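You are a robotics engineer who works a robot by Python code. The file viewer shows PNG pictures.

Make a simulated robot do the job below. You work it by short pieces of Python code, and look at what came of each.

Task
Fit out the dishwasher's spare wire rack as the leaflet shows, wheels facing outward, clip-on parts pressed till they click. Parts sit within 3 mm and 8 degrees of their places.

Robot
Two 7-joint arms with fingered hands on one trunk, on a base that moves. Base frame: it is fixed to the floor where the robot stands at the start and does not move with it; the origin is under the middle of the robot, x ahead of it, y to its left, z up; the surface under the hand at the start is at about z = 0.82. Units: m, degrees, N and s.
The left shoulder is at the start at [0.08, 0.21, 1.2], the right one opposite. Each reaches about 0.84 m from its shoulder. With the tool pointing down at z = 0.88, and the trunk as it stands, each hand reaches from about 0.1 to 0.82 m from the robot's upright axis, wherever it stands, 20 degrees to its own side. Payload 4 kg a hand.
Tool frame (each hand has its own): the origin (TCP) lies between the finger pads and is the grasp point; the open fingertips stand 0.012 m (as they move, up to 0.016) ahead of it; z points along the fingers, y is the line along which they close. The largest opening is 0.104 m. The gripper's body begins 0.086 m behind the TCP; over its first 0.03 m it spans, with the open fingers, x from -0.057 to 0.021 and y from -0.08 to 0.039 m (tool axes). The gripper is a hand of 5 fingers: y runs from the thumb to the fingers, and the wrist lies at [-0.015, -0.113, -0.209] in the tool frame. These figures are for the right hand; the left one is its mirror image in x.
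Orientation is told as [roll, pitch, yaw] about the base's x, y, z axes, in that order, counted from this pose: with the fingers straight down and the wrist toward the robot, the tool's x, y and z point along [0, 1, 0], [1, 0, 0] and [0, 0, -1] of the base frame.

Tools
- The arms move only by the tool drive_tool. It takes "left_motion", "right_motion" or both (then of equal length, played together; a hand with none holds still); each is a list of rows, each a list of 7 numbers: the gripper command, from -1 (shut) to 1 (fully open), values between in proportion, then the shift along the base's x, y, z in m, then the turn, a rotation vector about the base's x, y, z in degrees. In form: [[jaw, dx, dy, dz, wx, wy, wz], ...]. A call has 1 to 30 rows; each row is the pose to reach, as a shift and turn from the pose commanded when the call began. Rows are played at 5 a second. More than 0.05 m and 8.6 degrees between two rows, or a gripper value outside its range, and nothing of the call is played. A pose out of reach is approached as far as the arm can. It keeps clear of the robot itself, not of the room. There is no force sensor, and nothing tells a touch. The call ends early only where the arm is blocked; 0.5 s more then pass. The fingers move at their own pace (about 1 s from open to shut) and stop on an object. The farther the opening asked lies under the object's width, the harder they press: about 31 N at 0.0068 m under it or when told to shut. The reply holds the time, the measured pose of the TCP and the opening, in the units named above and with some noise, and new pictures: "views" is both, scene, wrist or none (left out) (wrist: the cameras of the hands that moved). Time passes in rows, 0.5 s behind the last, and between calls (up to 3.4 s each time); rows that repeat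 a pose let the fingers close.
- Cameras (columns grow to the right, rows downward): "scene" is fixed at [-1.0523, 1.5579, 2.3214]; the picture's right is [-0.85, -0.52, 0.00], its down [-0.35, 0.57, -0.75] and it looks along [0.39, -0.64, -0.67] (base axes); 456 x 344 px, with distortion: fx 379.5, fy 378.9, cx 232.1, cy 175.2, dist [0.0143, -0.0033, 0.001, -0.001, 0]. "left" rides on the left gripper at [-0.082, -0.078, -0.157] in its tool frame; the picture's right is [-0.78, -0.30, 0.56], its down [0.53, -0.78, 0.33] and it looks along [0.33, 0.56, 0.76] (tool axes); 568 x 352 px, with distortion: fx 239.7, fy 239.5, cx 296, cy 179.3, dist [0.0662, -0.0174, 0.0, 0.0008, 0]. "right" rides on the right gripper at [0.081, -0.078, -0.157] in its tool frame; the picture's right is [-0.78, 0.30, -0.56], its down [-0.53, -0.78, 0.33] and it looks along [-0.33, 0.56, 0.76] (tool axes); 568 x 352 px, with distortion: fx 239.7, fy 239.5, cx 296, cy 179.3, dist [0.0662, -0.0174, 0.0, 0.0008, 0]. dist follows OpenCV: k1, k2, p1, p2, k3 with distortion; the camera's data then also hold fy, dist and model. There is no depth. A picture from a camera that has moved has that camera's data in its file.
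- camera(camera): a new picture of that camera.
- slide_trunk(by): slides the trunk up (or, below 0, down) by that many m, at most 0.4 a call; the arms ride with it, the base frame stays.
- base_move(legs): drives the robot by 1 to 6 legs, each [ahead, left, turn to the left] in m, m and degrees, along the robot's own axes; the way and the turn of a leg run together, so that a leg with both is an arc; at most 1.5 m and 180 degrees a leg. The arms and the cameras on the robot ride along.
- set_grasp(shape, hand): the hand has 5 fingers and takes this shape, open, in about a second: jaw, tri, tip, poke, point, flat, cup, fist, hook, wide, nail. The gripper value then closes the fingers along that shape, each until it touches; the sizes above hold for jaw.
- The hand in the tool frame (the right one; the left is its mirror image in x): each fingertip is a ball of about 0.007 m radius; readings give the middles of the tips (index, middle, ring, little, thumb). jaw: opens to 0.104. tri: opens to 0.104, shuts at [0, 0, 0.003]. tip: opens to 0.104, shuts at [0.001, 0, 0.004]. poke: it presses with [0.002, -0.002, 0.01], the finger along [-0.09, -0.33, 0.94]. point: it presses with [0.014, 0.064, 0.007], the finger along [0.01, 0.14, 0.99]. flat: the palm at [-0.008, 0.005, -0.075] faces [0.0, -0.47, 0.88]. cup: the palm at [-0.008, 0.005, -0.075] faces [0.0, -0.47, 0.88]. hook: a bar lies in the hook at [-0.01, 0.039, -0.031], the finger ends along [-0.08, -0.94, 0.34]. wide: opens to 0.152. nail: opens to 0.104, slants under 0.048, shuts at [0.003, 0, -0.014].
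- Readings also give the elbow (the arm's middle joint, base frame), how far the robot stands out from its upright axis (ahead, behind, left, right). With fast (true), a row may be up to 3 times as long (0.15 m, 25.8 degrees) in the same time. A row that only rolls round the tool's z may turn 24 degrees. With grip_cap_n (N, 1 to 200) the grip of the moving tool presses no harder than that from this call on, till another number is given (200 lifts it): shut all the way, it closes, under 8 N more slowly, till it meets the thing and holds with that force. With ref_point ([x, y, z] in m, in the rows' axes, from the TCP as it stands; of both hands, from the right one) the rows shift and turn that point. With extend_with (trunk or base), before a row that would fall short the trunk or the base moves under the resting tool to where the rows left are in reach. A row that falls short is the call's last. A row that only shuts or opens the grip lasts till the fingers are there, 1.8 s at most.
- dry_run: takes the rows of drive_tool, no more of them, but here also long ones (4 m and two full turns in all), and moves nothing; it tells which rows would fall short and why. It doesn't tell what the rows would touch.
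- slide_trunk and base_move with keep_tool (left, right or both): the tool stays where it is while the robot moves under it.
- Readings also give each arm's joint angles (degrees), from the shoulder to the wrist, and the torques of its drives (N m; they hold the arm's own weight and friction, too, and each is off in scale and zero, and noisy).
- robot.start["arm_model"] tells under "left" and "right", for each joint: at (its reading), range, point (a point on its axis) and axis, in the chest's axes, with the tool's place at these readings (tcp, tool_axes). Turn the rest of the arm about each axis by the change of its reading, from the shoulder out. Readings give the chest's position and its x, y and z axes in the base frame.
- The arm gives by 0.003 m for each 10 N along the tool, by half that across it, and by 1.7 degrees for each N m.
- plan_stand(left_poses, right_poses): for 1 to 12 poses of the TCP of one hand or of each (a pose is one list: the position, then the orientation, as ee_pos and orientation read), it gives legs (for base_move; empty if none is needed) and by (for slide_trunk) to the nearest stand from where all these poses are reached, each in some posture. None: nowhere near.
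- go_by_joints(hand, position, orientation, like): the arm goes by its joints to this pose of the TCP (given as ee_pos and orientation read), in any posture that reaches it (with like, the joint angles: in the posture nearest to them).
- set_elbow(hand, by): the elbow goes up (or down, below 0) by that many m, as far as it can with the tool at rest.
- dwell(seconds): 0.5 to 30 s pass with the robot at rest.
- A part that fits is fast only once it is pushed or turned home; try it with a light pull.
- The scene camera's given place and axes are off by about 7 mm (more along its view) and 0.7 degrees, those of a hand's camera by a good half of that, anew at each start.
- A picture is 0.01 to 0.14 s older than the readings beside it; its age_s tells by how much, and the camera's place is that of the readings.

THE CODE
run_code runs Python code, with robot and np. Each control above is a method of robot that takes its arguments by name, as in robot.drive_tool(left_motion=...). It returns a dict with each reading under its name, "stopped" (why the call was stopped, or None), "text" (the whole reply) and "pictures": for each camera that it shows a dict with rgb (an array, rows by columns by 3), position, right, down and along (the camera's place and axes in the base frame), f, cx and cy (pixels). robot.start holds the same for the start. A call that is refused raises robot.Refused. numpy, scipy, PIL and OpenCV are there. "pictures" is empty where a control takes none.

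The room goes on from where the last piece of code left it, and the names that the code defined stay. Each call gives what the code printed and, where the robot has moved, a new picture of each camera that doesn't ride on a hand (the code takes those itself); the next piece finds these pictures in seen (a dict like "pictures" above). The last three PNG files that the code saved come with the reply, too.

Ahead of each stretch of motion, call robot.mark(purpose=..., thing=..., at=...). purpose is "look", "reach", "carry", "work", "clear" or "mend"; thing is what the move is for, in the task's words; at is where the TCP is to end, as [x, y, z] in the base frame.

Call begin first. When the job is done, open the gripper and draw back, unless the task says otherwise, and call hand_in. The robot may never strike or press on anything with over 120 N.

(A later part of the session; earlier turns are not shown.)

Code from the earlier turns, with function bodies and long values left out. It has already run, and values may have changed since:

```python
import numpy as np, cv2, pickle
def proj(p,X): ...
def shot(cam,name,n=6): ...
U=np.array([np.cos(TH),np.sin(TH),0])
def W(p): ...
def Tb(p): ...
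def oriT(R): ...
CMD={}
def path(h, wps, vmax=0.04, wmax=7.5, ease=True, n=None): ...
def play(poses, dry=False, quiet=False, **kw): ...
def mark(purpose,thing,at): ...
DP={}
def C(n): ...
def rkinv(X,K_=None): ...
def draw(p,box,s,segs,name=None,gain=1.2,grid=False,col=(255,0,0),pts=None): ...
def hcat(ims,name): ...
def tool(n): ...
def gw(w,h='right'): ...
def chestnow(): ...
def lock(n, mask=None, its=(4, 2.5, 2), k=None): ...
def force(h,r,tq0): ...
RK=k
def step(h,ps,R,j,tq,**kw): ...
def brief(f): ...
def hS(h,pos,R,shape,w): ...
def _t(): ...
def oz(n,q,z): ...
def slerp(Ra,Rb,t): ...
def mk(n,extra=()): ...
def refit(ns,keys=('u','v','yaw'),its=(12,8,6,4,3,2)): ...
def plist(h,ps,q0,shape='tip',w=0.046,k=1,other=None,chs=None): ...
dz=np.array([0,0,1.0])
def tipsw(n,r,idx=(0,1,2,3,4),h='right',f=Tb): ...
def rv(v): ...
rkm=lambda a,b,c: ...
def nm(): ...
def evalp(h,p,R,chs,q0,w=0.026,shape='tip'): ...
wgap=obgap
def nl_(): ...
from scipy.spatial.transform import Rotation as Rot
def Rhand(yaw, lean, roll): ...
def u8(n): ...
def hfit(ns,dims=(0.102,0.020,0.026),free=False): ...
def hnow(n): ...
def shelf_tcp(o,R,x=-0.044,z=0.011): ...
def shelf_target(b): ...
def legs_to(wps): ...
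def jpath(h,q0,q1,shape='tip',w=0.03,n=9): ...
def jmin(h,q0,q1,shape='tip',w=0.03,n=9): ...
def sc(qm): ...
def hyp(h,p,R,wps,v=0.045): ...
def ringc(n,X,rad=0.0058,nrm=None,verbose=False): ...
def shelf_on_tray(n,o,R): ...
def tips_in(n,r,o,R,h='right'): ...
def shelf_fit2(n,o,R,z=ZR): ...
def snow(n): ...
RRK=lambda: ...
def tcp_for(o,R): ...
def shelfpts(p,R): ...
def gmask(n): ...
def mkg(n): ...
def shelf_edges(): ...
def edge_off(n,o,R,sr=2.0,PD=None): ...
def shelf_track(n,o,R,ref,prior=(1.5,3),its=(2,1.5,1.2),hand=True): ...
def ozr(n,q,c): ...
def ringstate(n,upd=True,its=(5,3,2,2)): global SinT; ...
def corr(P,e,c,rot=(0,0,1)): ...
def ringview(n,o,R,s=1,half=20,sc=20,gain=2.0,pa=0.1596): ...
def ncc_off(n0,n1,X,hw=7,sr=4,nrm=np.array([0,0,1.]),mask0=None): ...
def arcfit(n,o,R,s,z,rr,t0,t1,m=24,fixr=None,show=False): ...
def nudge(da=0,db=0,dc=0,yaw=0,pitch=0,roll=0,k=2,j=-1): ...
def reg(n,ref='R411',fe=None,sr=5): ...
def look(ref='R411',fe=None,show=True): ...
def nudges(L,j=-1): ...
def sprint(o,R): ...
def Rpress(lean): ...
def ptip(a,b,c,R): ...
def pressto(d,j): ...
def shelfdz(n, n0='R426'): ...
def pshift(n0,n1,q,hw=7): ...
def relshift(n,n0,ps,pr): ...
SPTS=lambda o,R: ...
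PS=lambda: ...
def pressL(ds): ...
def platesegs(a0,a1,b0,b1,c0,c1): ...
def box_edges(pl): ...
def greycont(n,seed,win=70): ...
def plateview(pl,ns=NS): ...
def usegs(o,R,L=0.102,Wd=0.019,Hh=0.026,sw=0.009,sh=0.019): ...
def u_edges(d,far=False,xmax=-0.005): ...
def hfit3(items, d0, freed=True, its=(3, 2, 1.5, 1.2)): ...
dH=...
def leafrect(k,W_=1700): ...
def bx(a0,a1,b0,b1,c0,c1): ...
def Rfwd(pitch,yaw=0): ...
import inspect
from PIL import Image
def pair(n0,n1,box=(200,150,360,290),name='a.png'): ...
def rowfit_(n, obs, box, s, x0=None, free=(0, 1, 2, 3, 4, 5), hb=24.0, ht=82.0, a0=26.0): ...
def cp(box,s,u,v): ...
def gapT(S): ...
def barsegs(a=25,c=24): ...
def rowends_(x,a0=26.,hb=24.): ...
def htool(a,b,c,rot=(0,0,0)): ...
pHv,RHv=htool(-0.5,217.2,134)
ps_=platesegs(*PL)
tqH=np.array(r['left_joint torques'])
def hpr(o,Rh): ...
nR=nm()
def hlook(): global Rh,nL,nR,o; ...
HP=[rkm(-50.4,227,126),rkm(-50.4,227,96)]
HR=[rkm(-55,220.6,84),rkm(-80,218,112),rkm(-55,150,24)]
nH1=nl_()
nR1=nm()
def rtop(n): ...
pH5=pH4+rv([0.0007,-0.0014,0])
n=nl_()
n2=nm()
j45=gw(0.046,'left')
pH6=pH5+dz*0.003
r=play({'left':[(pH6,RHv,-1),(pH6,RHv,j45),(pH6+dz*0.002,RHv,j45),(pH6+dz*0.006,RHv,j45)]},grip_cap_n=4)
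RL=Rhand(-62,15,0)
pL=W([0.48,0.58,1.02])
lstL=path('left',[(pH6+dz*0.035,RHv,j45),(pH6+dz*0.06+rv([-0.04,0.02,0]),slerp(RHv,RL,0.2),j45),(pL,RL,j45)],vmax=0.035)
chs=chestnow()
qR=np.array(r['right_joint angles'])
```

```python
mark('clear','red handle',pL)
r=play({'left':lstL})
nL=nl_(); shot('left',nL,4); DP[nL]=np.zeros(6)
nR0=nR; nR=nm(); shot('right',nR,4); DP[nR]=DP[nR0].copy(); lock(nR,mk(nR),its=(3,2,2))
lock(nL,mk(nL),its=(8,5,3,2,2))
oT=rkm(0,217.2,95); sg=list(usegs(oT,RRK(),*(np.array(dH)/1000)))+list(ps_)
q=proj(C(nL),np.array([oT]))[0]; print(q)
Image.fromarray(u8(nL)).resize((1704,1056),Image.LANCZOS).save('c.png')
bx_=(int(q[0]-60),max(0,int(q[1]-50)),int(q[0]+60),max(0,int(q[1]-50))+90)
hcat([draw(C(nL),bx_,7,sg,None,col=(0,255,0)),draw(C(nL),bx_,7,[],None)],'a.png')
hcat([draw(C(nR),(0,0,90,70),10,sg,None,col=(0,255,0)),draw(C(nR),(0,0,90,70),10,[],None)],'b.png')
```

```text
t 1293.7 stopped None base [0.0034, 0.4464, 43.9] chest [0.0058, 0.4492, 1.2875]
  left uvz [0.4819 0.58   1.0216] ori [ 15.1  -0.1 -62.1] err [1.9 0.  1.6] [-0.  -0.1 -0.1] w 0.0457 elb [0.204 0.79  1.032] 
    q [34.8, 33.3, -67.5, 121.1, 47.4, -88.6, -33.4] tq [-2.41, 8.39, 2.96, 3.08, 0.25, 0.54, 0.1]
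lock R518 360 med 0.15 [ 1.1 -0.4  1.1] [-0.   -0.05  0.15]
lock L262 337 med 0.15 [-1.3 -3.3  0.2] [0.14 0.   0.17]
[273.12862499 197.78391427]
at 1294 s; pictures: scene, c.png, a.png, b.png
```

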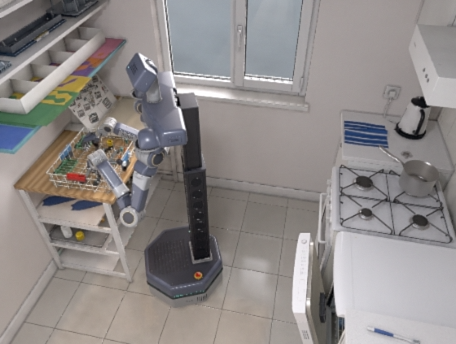

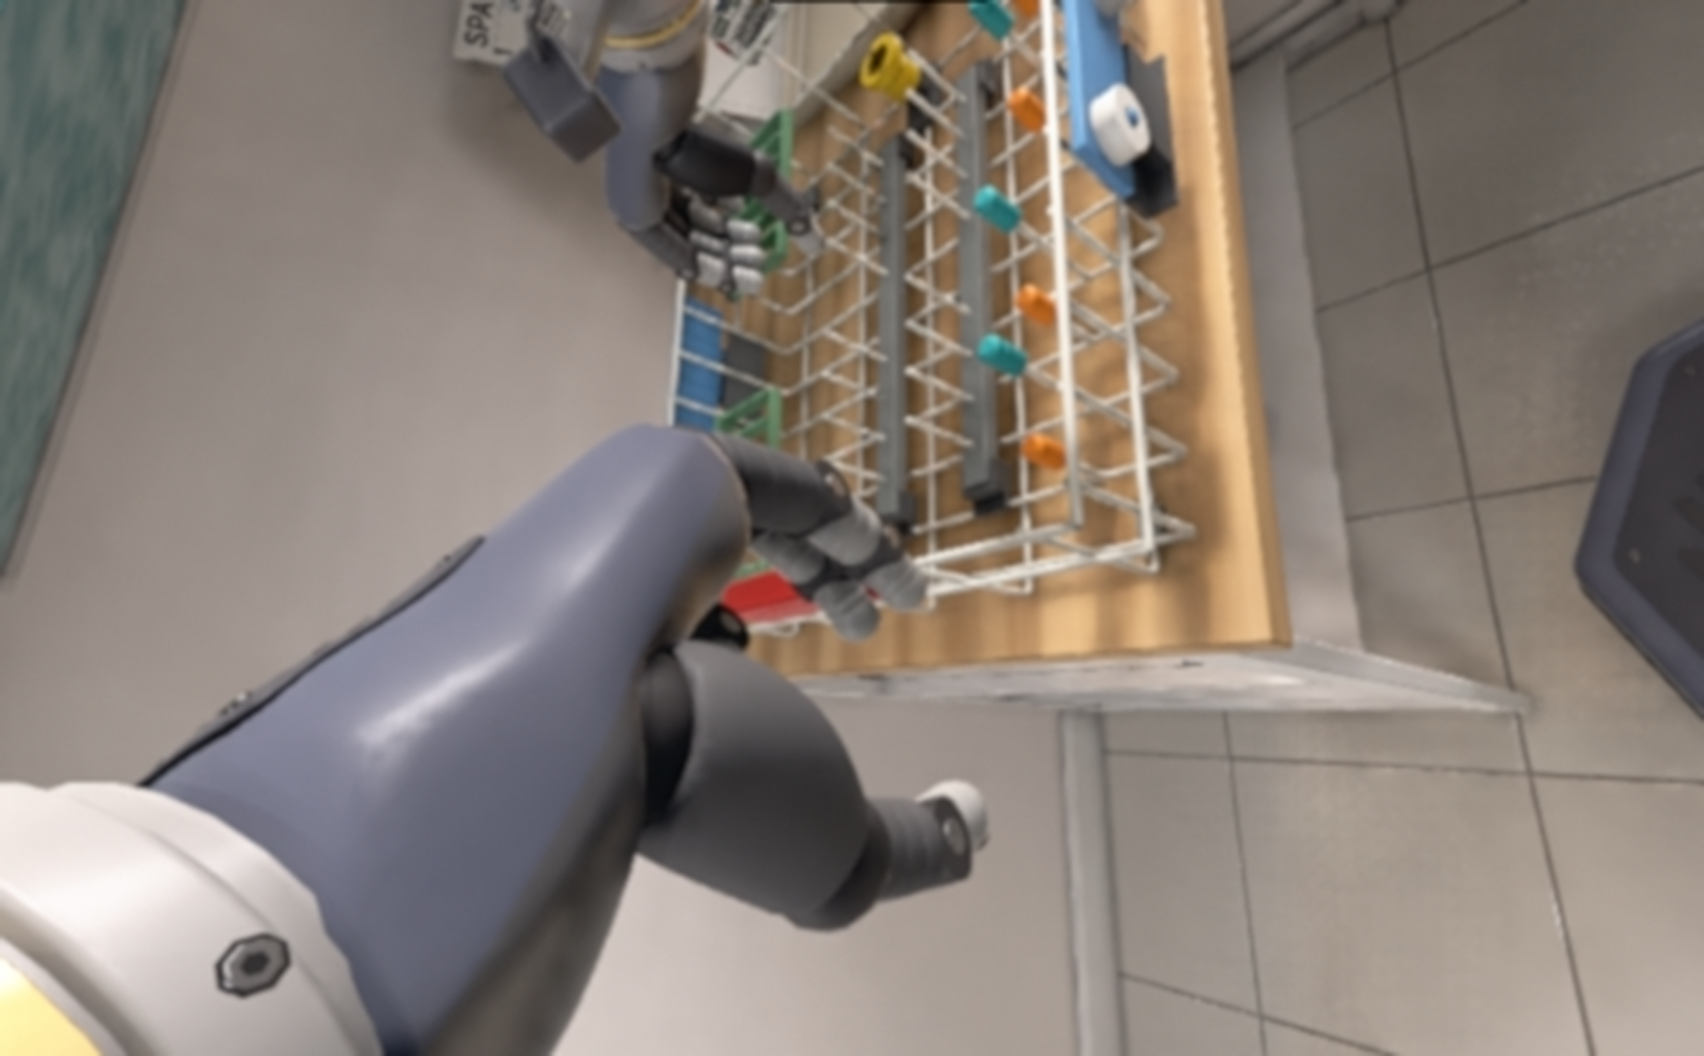

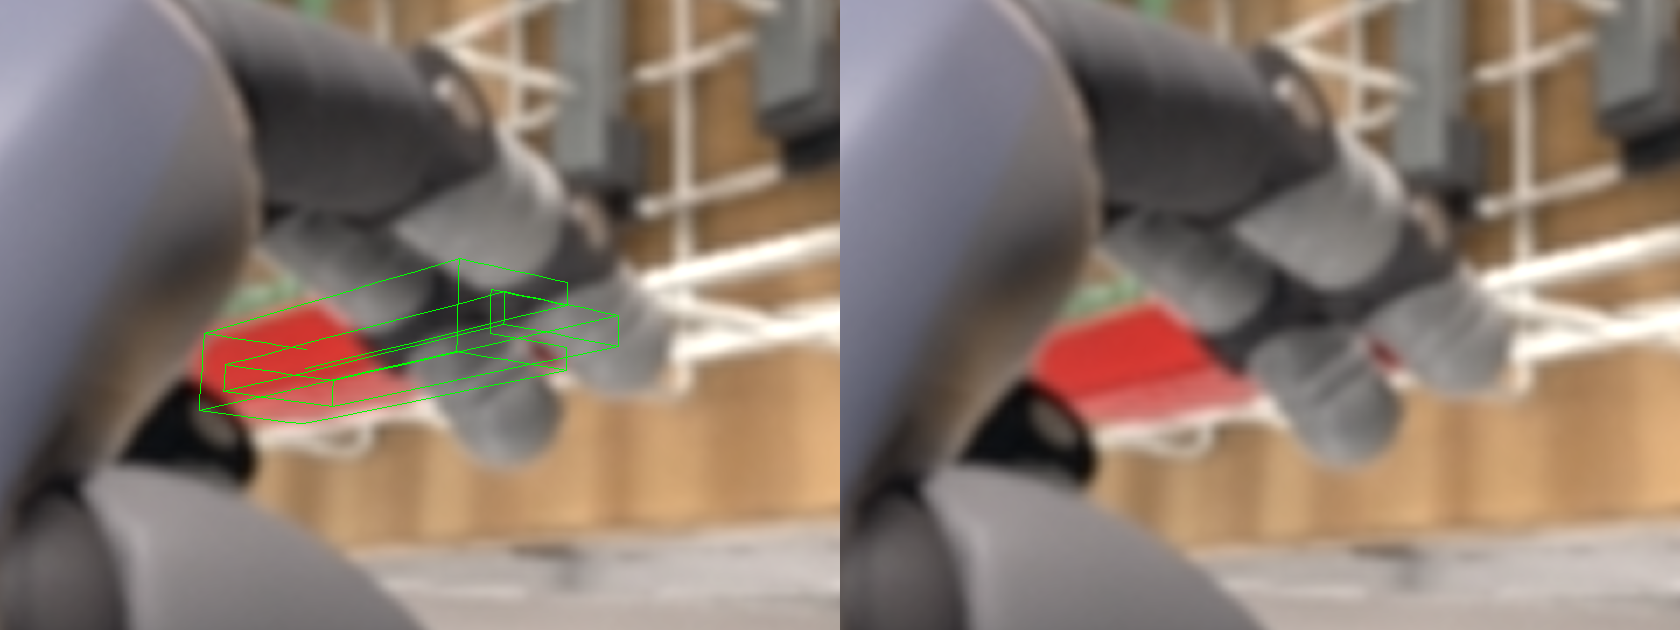

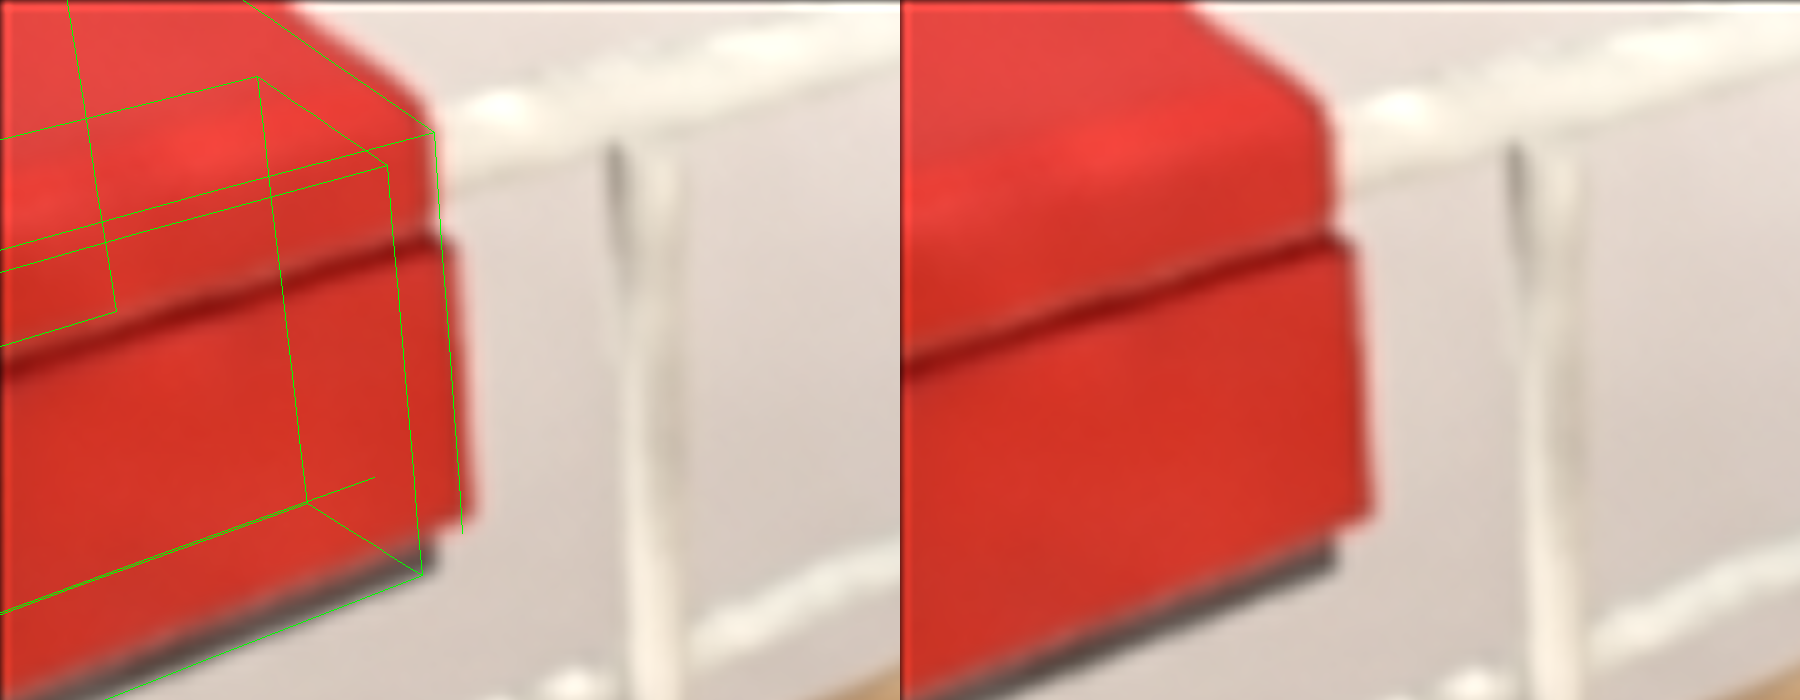

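```python
RPu=Rfwd(15)
j4=gw(0.003,'right')
pP0=ptip(149,10,103,RPu)
lstR=path('right',[(ptip(90,10,116,RPu),RPu,gw(0.012,'right')),(pP0,RPu,j4)],vmax=0.03)
print([wgap(hS('right',p,R,'jaw',0.01))[0] for p,R,j in lstR])
pP1=pP0+rv([0.167,0,0])
plist('right',[(p,R) for p,R,j in lstR]+[(pP1,RPu)],np.array(r['right_joint angles']),'jaw',0.004,1,None,chestnow())
print(play({'right':lstR+path('right',[(pP0,RPu,j4)],vmax=0.5)[:0]+[(pP0+rv([0.167*t,0,0]),RPu,j4) for t in (0.25,0.5,0.75,1)]},dry=True)['text'][:200])
```

```text
[np.float64(41.8), np.float64(41.4), np.float64(53.7), np.float64(43.3), np.float64(16.4), np.float64(3.2)]
0 [ 28.  10. 127.] room 0.192 tab 0.117 rackH 0.002 wireH 124.400 rackA 0.087  e 0.000 [ 11.  -2.   6. 117.  -5. -67.   6.]
1 [ 55.  10. 124.] room 0.180 tab 0.113 rackH -0.002 wireH 98.200 rackA 0.073  e 0.000 [ 12.   1.   6. 112.  -5. -64.   5.]
2 [ 82.  10. 121.] room 0.170 tab 0.110 rackH -0.005 wireH 72.100 rackA 0.062  e 0.000 [ 12.   4.   6. 107.  -5. -60.   5.]
3 [109.  10. 116.] room 0.155 tab 0.105 rackH -0.007 wireH 45.600 rackA 0.053  e 0.000 [ 12.   9.   7. 101.  -4. -58.   4.]
4 [135.  10. 110.] room 0.141 tab 0.099 rackH -0.007 wireH 18.700 rackA 0.043  e 0.000 [ 13.  13.   7.  95.  -4. -56.   3.]
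5 [148.  10. 107.] room 0.136 tab 0.096 rackH -0.008 wireH 5.300 rackA 0.039  e 0.000 [ 13.  15.   7.  92.  -4. -55.   3.]
6 [315.  10. 107.] room 0.100 tab 0.096 rackH 0.067 wireH 74.500 rackA 0.085  e 0.003 [ 18.  47.   6.  45.  -6. -40.   1.]
every row is in reach
right fingertips at the last pose, as now bent (base frame): [[0.838, 0.642, 0.929], [0.844, 0.627, 0.929], [0.85, 0.612, 0.932], [0.854, 0.597, 0.945], [0.794, 0.619, 0.917]]
every row is in reach
right fingertips at the last pose, as now bent (base frame): [[0.838, 0.642, 0.929], [0.844, 0.627, 0.929], [0.85, 0.612, 0.932], [0.854, 0.597, 0.945], [0.794, 0.619, 0.917]]
at 1294 s; pictures: scene
```

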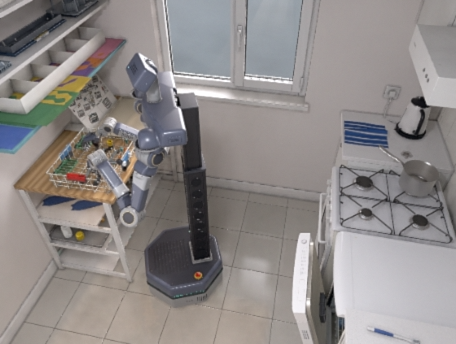

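```python
mark('reach','wire rack (rear rim)',pP0)
r=play({'right':lstR},grip_cap_n=20)
tqP=np.array(r['right_joint torques'])
n0_=nm(); shot('right',n0_,3); DP[n0_]=DP[nR].copy(); lock(n0_,mk(n0_),its=(5,3,2,2)); tipsw(n0_,r,(0,1,2,3,4),h='right',f=rkinv)
mark('work','wire rack (slide back to its place)',pP1)
r=step('right',[pP0+rv([x,0,0]) for x in (0.005,0.011,0.018,0.028,0.04)],RPu,j4,tqP)
n=nm(); shot('right',n,3)
hcat([draw(C(n0_),(150,100,400,320),3.5,[],None),draw(C(n),(150,100,400,320),3.5,[],None)],'a.png')
nL=nl_(); shot('left',nL,3); Image.fromarray(u8(nL)).resize((1704,1056),Image.LANCZOS).save('b.png')
```

```text
t 1295.4 stopped None base [0.0034, 0.4464, 43.9] chest [0.0058, 0.4493, 1.2875]
  right uvz [0.8124 0.3142 0.9269] ori [ -0.1 -14.8   1.9] err [-1.4 -0.4 -0.3] [-0.1  0.2  0.2] w 0.0039 elb [0.368 0.278 0.99 ] 
    q [13.2, 14.8, 7.4, 92.9, -3.7, -55.7, 2.1] tq [0.2, 9.38, -1.42, 4.76, -0.18, 0.79, 0.24]
lock R519 173 med 0.16 [-0.3 -0.4 -0.2] [-0.02 -0.03  0.02]
[[155.1, 16.1, 104.9], [154.5, -0.8, 106.3], [155.9, -16.2, 108.8], [154.6, -33.8, 122.2], [141.3, 10.0, 103.8]]
cmd [188.4  10.  106.8] act [179.3  11.  115.2] F [-17.8  -2.5   7.4] w 0.0018 0.0457 None
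at 1297 s; pictures: scene, a.png, b.png
```

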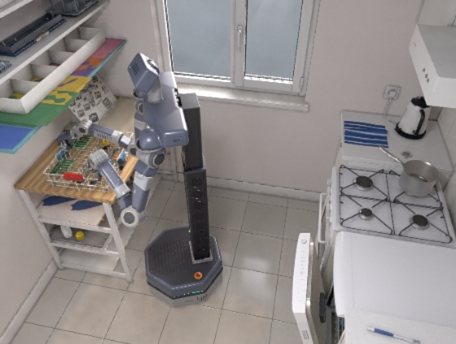

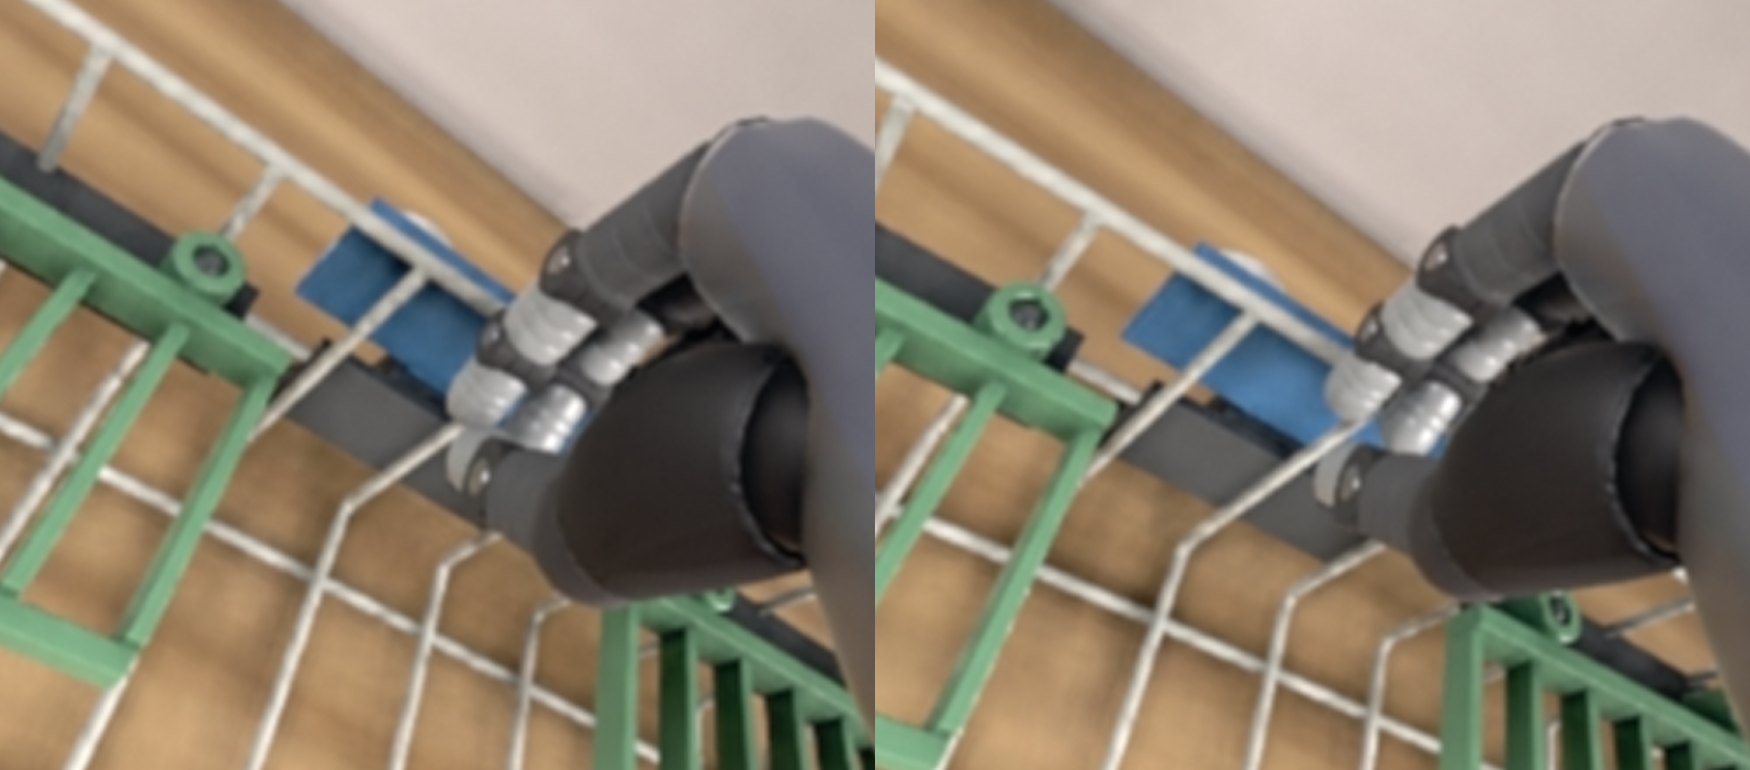

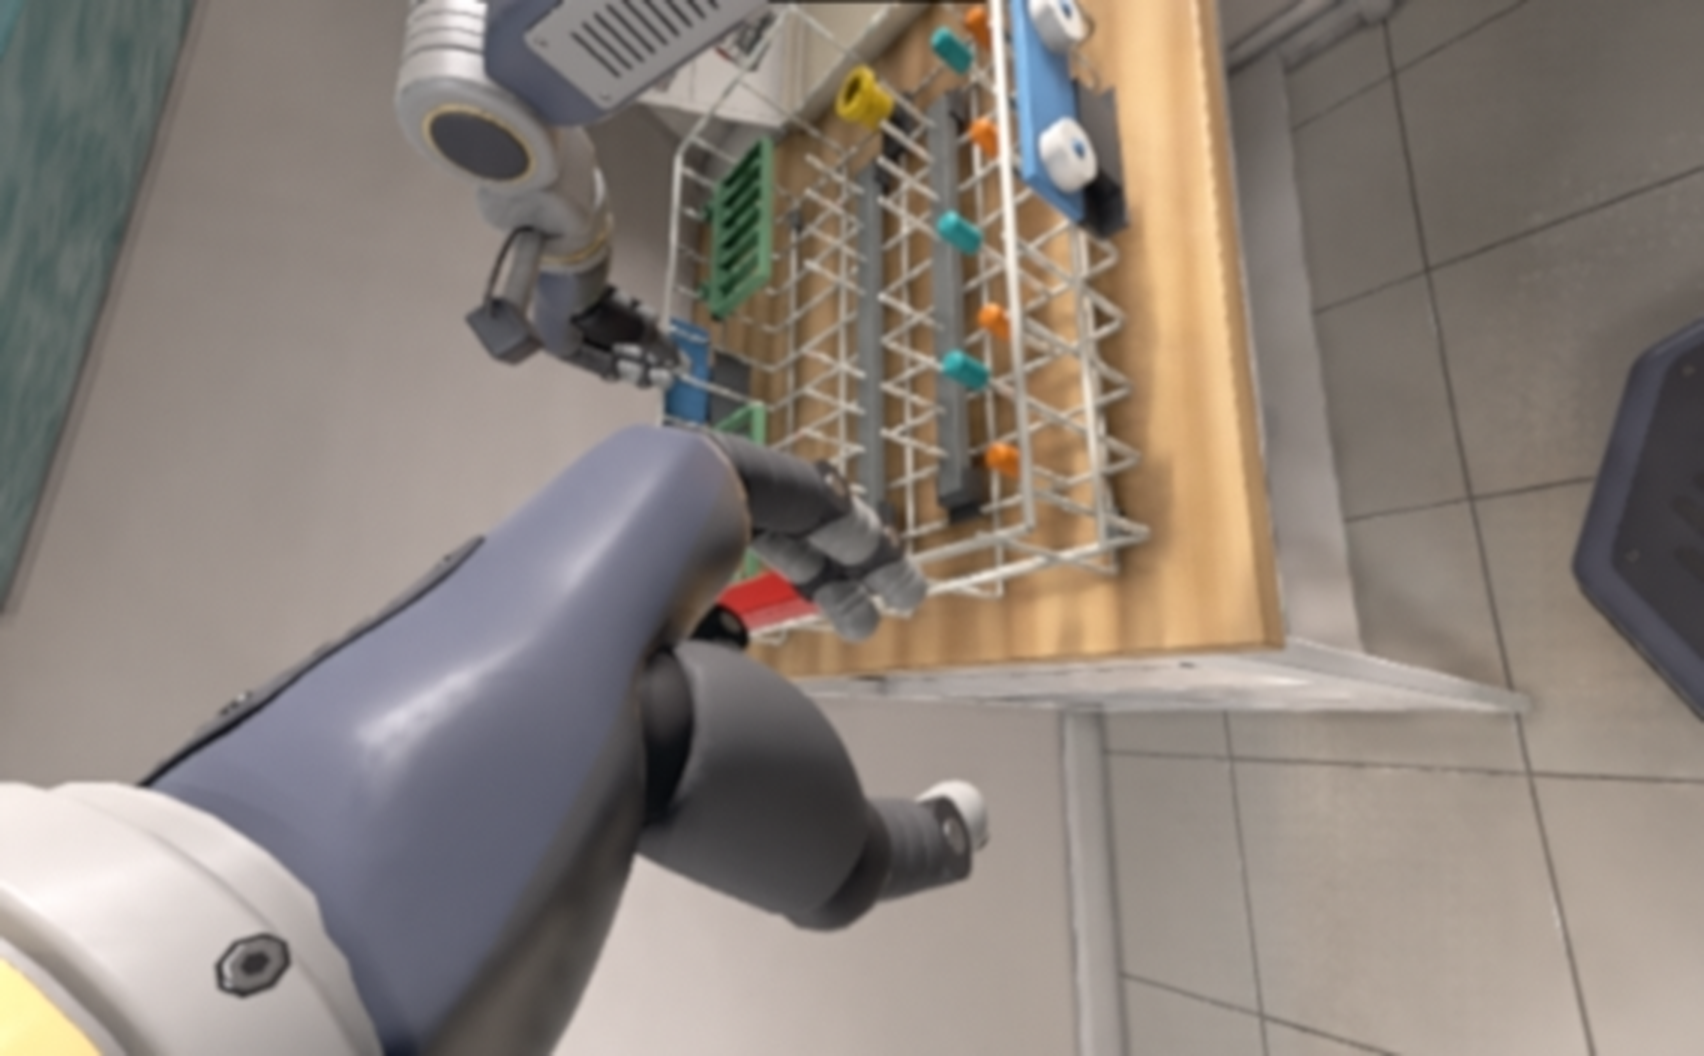

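```python
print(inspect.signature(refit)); 
RK_before=dict(RK)
best=None
for du in (0.016,0.020,0.024,0.028):
    RK['u']=RK_before['u']+du*np.cos(np.radians(1.67)); RK['v']=RK_before['v']+du*np.sin(np.radians(1.67))
    DP[nL]=DP['L262'].copy(); lock(nL,mk(nL),its=(5,3,2,2))
print(DP['L262'])
```

```text
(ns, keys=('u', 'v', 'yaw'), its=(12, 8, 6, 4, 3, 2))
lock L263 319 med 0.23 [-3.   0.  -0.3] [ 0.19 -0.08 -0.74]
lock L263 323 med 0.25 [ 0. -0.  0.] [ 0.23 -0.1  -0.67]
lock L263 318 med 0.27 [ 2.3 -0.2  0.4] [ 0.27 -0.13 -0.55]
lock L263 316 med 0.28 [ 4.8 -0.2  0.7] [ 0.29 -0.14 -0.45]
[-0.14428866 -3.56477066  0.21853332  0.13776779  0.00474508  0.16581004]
at 1297 s; pictures: none, as the robot has not moved
```

```python
RK['u']=RK_before['u']+0.0205; RK['v']=RK_before['v']+0.0035; RK['yaw']=RK_before['yaw']+0.8
DP[nL]=DP['L262'].copy(); lock(nL,mk(nL),its=(5,3,2,2))
DP[n]=DP[n0_].copy(); lock(n,mk(n),its=(6,4,2,2)); tipsw(n,r,(0,1,2,3,4),h='right',f=rkinv)
print(oriT(tool(n)[1]), np.round(rkinv(CMD['right'][0])*1000,1))
chs=chestnow(); qR=np.array(r['right_joint angles'])
for pit,c_ in ((15,88),(20,90),(24,92)):
    R_=Rfwd(pit); p=ptip(150,10,c_,R_)
    print(pit,c_)
    plist('right',[(p,R_),(p+rv([0.145,0,0]),R_)],qR,'jaw',0.004,1,None,chs)
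    S=hS('right',p,R_,'jaw',0.004); P=np.array([rkinv(s[:3])*1000 for s in S]); rr=S[:,3]*1000
    prof=[]
    for cc in (90,96,100,104,108,112,116,120,130):
        m=np.abs(P[:,2]-cc)<rr
        prof.append((cc,round(float((P[m,0]+np.sqrt(rr[m]**2-(P[m,2]-cc)**2)).max()),1) if m.any() else None))
    print(prof)
```

```text
lock L263 328 med 0.19 [-1.2  1.6  0.1] [ 0.16 -0.05 -0.21]
lock R520 156 med 0.17 [-2.3  0.6  0.1] [ 0.14  0.06 -0.24]
[[160.6, 12.7, 113.7], [160.0, -4.6, 116.0], [162.8, -20.0, 119.1], [164.2, -37.6, 130.2], [148.3, 6.1, 108.6]]
[  0.3 -15.6   1.1] [167.9   4.8 106.8]
15 88
0 [149.  10.  92.] room 0.137 tab 0.081 rackH -0.010 wireH 0.900 rackA 0.042  e 0.000 [ 13.  19.   7.  84.  -4. -51.   2.]
1 [294.  10.  92.] room 0.115 tab 0.081 rackH 0.041 wireH 49.400 rackA 0.090  e 0.004 [ 17.  48.   6.  39.  -6. -36.   1.]
[(90, 166.1), (96, 168.5), (100, 170.3), (104, 171.2), (108, 173.2), (112, 173.0), (116, 174.3), (120, 174.1), (130, 175.8)]
20 90
0 [149.  10.  94.] room 0.155 tab 0.082 rackH -0.010 wireH 2.600 rackA 0.040  e 0.001 [ 13.  16.   7.  85.  -4. -44.   3.]
1 [294.  10.  94.] room 0.128 tab 0.082 rackH 0.035 wireH 44.000 rackA 0.076  e 0.003 [ 17.  45.   6.  43.  -6. -31.   1.]
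[(90, 165.2), (96, 166.8), (100, 167.7), (104, 169.3), (108, 169.9), (112, 171.4), (116, 170.7), (120, 171.8), (130, 172.1)]
24 92
0 [149.  10.  96.] room 0.170 tab 0.084 rackH -0.010 wireH 4.600 rackA 0.036  e 0.001 [ 13.  13.   7.  86.  -5. -39.   4.]
1 [294.  10.  96.] room 0.139 tab 0.084 rackH 0.031 wireH 39.900 rackA 0.067  e 0.003 [ 17.  42.   6.  46.  -6. -27.   2.]
[(90, 162.8), (96, 165.7), (100, 166.7), (104, 166.8), (108, 168.4), (112, 168.9), (116, 169.8), (120, 168.8), (130, 169.2)]
at 1297 s; pictures: none, as the robot has not moved
```

```python
RPv=Rfwd(21)
pV0=ptip(148,9,91,RPv)
mark('work','wire rack (slide back to its place)',pV0+U*0.147)
lst=[(ptip(157,8,103,RPu),RPu,j4),(ptip(148,9,102,RPu),slerp(RPu,RPv,0.3),j4),(ptip(147,9,95,RPv),slerp(RPu,RPv,0.8),j4),(pV0,RPv,j4)]
r=play({'right':lst},grip_cap_n=20,quiet=True)
tqP=np.array(r['right_joint torques'])
n0_=nm(); shot('right',n0_,3); DP[n0_]=DP['R519'].copy(); lock(n0_,mk(n0_),its=(5,3,2,2)); tipsw(n0_,r,(0,1,2,3,4),h='right',f=rkinv)
print(U)
r=step('right',[pV0+U*x for x in (0.005,0.011,0.018,0.028,0.04,0.052)],RPv,j4,tqP)
n=nm(); shot('right',n,3)
hcat([draw(C(n0_),(150,100,400,320),3.5,[],None),draw(C(n),(150,100,400,320),3.5,[],None)],'a.png')
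nL=nl_(); shot('left',nL,3); Image.fromarray(u8(nL)).resize((1704,1056),Image.LANCZOS).save('b.png')
```

```text
lock R521 162 med 0.2 [-2.   0.2  1.4] [ 0.14 -0.04 -0.25]
[[152.5, 13.8, 100.4], [158.3, -4.3, 99.6], [151.0, -19.4, 103.2], [146.7, -36.1, 116.1], [133.4, 8.0, 93.7]]
[0.94264149 0.33380686 0.        ]
cmd [199.    6.8  94.7] act [193.4   7.7  95.6] F [-12.3   4.   -0.9] w 0.0013 0.0457 None
at 1301 s; pictures: scene, a.png, b.png
```

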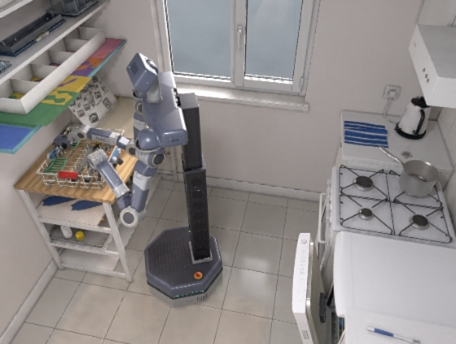

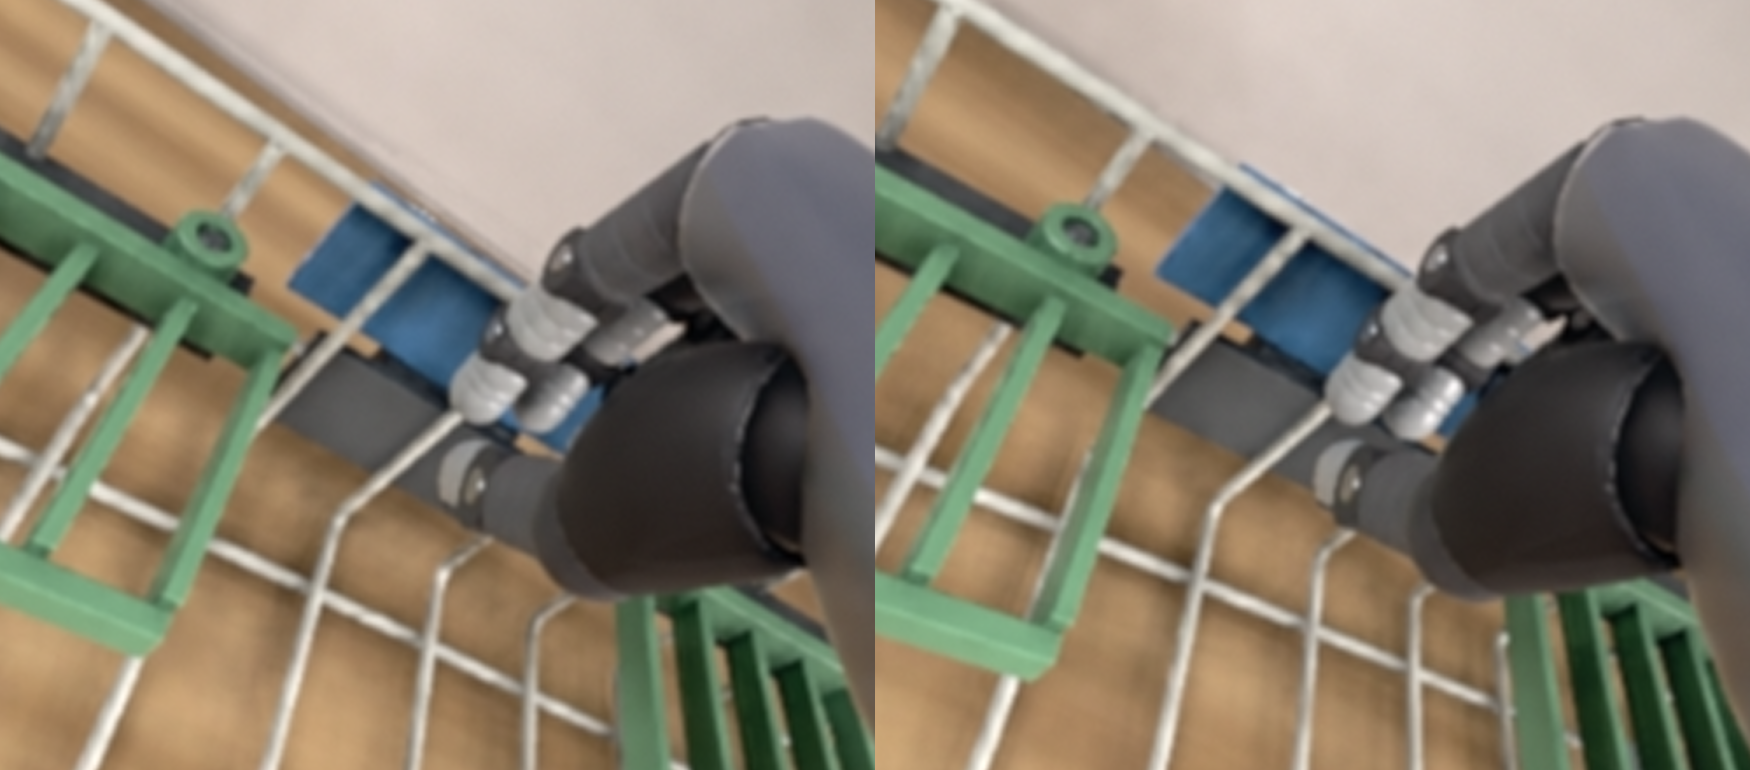

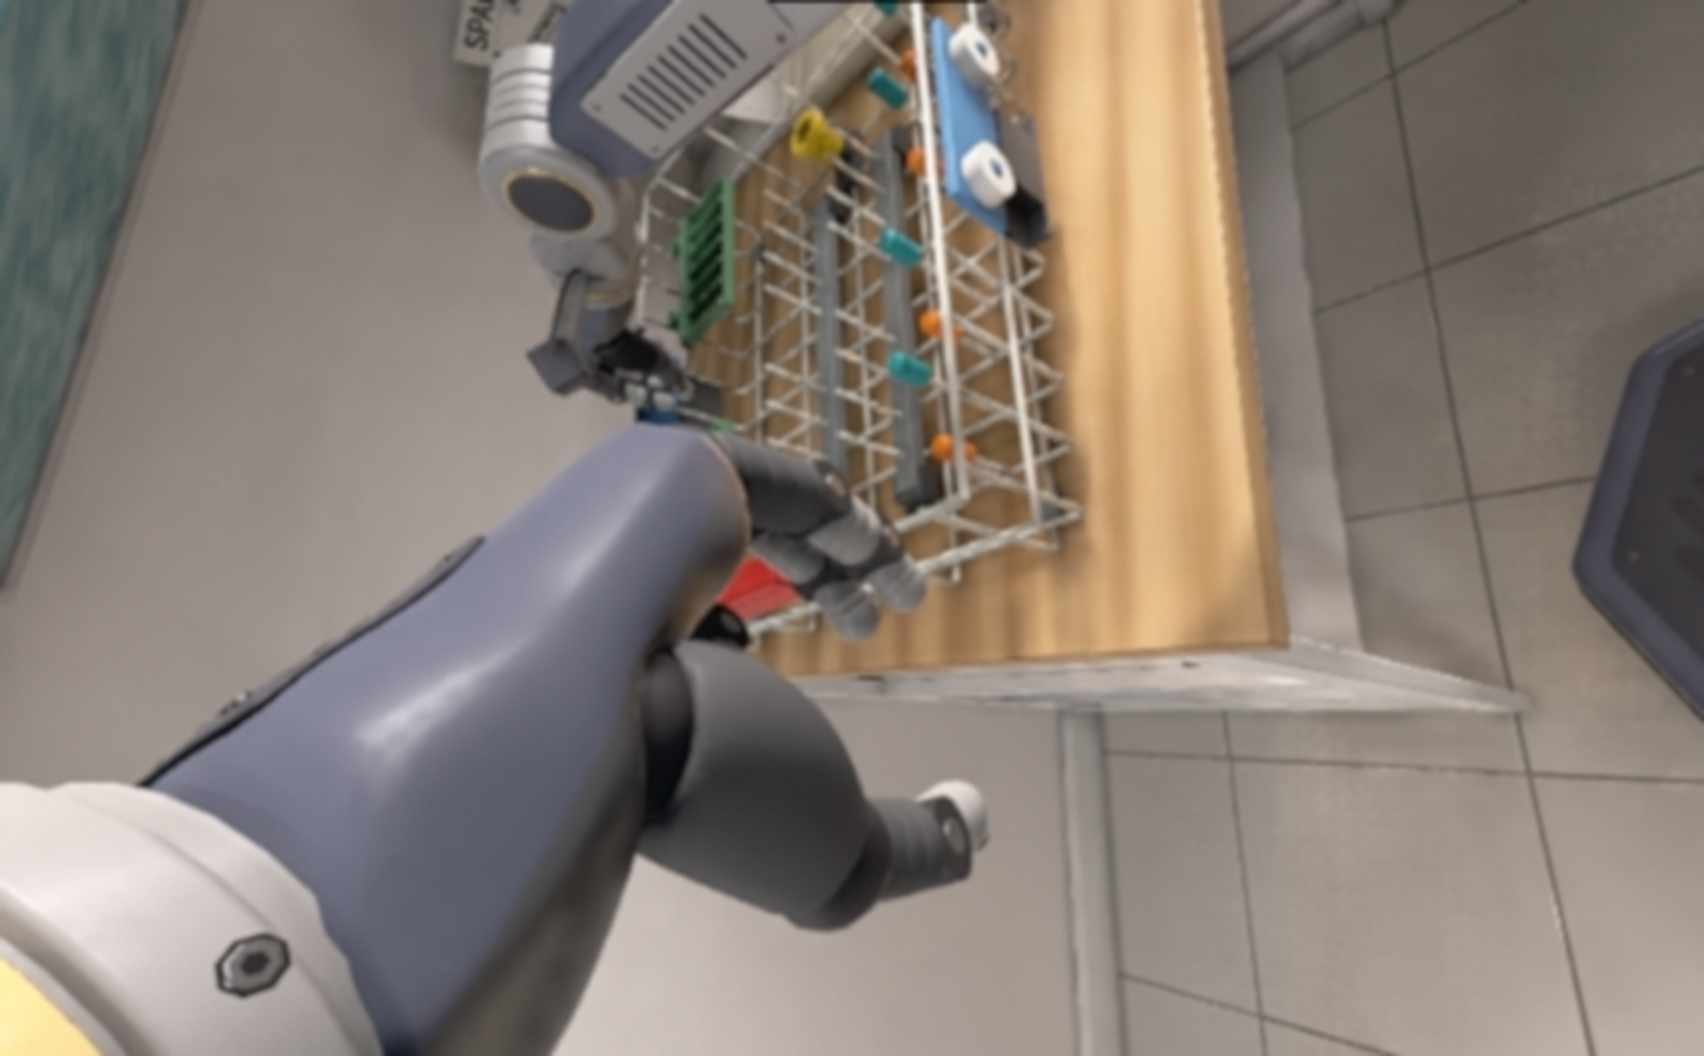

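```python
brief(refit)
RK_mid=dict(RK)
def tryrk(nn,dp,u,v,yaw):
    RK['u']=u;RK['v']=v;RK['yaw']=yaw
    DP[nn]=dp.copy()
# coarse: corner of the rim in the left picture
DP[nL]=DP['L262'].copy()
def hit(nn,q,z):
    return oz(nn,q,z)
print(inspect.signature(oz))
for q in ((963/3,497/3),(915/3,2/3)):
    print(np.round(oz(nL,np.array(q),0.8204+0.1118),4))
```

```text
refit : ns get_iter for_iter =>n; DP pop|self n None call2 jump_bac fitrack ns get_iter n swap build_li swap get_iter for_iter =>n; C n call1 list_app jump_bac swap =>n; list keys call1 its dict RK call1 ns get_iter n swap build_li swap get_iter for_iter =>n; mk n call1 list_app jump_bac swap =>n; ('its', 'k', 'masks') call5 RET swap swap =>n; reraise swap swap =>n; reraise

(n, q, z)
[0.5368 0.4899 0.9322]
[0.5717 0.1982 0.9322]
at 1301 s; pictures: none, as the robot has not moved
```

```python
RK['u']=0.736;RK['v']=0.296;RK['yaw']=6.5
DP.pop(nL,None); DP.pop(n,None)
res=refit([nL,n])
print(res if not isinstance(res,dict) else {k:res[k] for k in ('u','v','yaw')}); print(RK['u'],RK['v'],RK['yaw'])
```

```text
n [216, 155] med 0.282 {'u': 0.7381, 'v': 0.2974, 'yaw': 6.8314}
{'u': 0.7381137644517779, 'v': 0.29742139309002835, 'yaw': 6.831378224916421}
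0.736 0.296 6.5
at 1301 s; pictures: none, as the robot has not moved
```

```python
RK.update(u=res['u'],v=res['v'],yaw=res['yaw'])
DP[n]=DP['R521'].copy()*0; lock(n,mk(n),its=(5,3,2,2)); tipsw(n,r,(0,1,2,3,4),h='right',f=rkinv)
print('cmd',np.round(rkinv(CMD['right'][0])*1000,1))
RPw=Rot.from_rotvec([0,0,np.radians(2.5)]).as_matrix()@RPv
pc=rkinv(CMD['right'][0])*1000
pW0=ptip(147,30,91,RPw)
lst=[(rkm(pc[0]-8,pc[1]+1,pc[2]),RPv,j4),(rkm(143,pc[1]+4,pc[2]),RPv,j4),(ptip(143,18,91,RPw),RPw,j4),(ptip(144,28,91,RPw),RPw,j4),(pW0,RPw,j4)]
print([wgap(hS('right',p,R,'jaw',0.004))[0] for p,R,j in lst])
S=hS('right',ptip(152,30,91,RPw),RPw,'jaw',0.004); P=np.array([rkinv(s[:3])*1000 for s in S]); rr=S[:,3]*1000
m=(P[:,2]-rr<105); print('max b below c=105:',(P[m,1]+rr[m]).max())
```

```text
lock R522 156 med 0.21 [-0.3 -0.2  0.5] [0.18 0.   0.14]
[[154.5, 11.6, 95.0], [148.0, -4.1, 95.2], [152.7, -22.4, 98.6], [145.7, -37.8, 110.7], [134.9, 7.1, 88.5]]
cmd [148.2   4.1  94.7]
[np.float64(11.5), np.float64(8.7), np.float64(9.9), np.float64(8.9), np.float64(5.6)]
max b below c=105: 43.62297727889982
at 1301 s; pictures: none, as the robot has not moved
```

```python
pW0=ptip(140,30,91,RPw)
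lst=[(rkm(pc[0]-8,pc[1]+1,pc[2]),RPv,j4),(rkm(135,pc[1]+4,pc[2]),RPv,j4),(ptip(135,18,91,RPw),RPw,j4),(ptip(136,28,91,RPw),RPw,j4),(pW0,RPw,j4)]
mark('work','wire rack (slide back to its place)',pW0+U*0.09)
r=play({'right':lst},grip_cap_n=20,quiet=True)
tqP=np.array(r['right_joint torques'])
n0_=nm(); shot('right',n0_,3); DP[n0_]=DP[n].copy(); lock(n0_,mk(n0_),its=(5,3,2,2)); tipsw(n0_,r,(0,1,2,3,4),h='right',f=rkinv)
r=step('right',[pW0+U*x for x in (0.005,0.011,0.019,0.029,0.04,0.05)],RPw,j4,tqP)
n=nm(); shot('right',n,3)
nL=nl_(); shot('left',nL,3); Image.fromarray(u8(nL)).resize((1704,1056),Image.LANCZOS).save('b.png')
hcat([draw(C(n0_),(150,100,400,320),3.5,[],None),draw(C(n),(150,100,400,320),3.5,[],None)],'a.png')
RK_2=dict(RK)
best=[]
for du,yw in ((0.038,6.8),(0.038,4.0),(0.038,1.5)):
    RK.update(u=RK_2['u']+du,v=RK_2['v']+(6.8-yw)*0.003,yaw=yw)
    res=refit([nL,n])
```

```text
lock R523 147 med 0.26 [-0.9 -0.9 -0.1] [ 0.14  0.07 -0.01]
[[148.9, 37.1, 93.5], [147.5, 19.8, 93.3], [145.8, 5.3, 96.9], [142.4, -12.7, 109.2], [129.5, 31.7, 87.0]]
cmd [188.7  24.1  94.7] act [186.1  23.8  94.8] F [-10.7   0.2   2.2] w 0.0023 0.0457 None
n [189, 144] med 0.307 {'u': 0.7779, 'v': 0.3007, 'yaw': 5.1894}
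n [189, 144] med 0.307 {'u': 0.7779, 'v': 0.3007, 'yaw': 5.1894}
n [189, 144] med 0.307 {'u': 0.7779, 'v': 0.3007, 'yaw': 5.1894}
at 1304 s; pictures: scene, b.png, a.png
```

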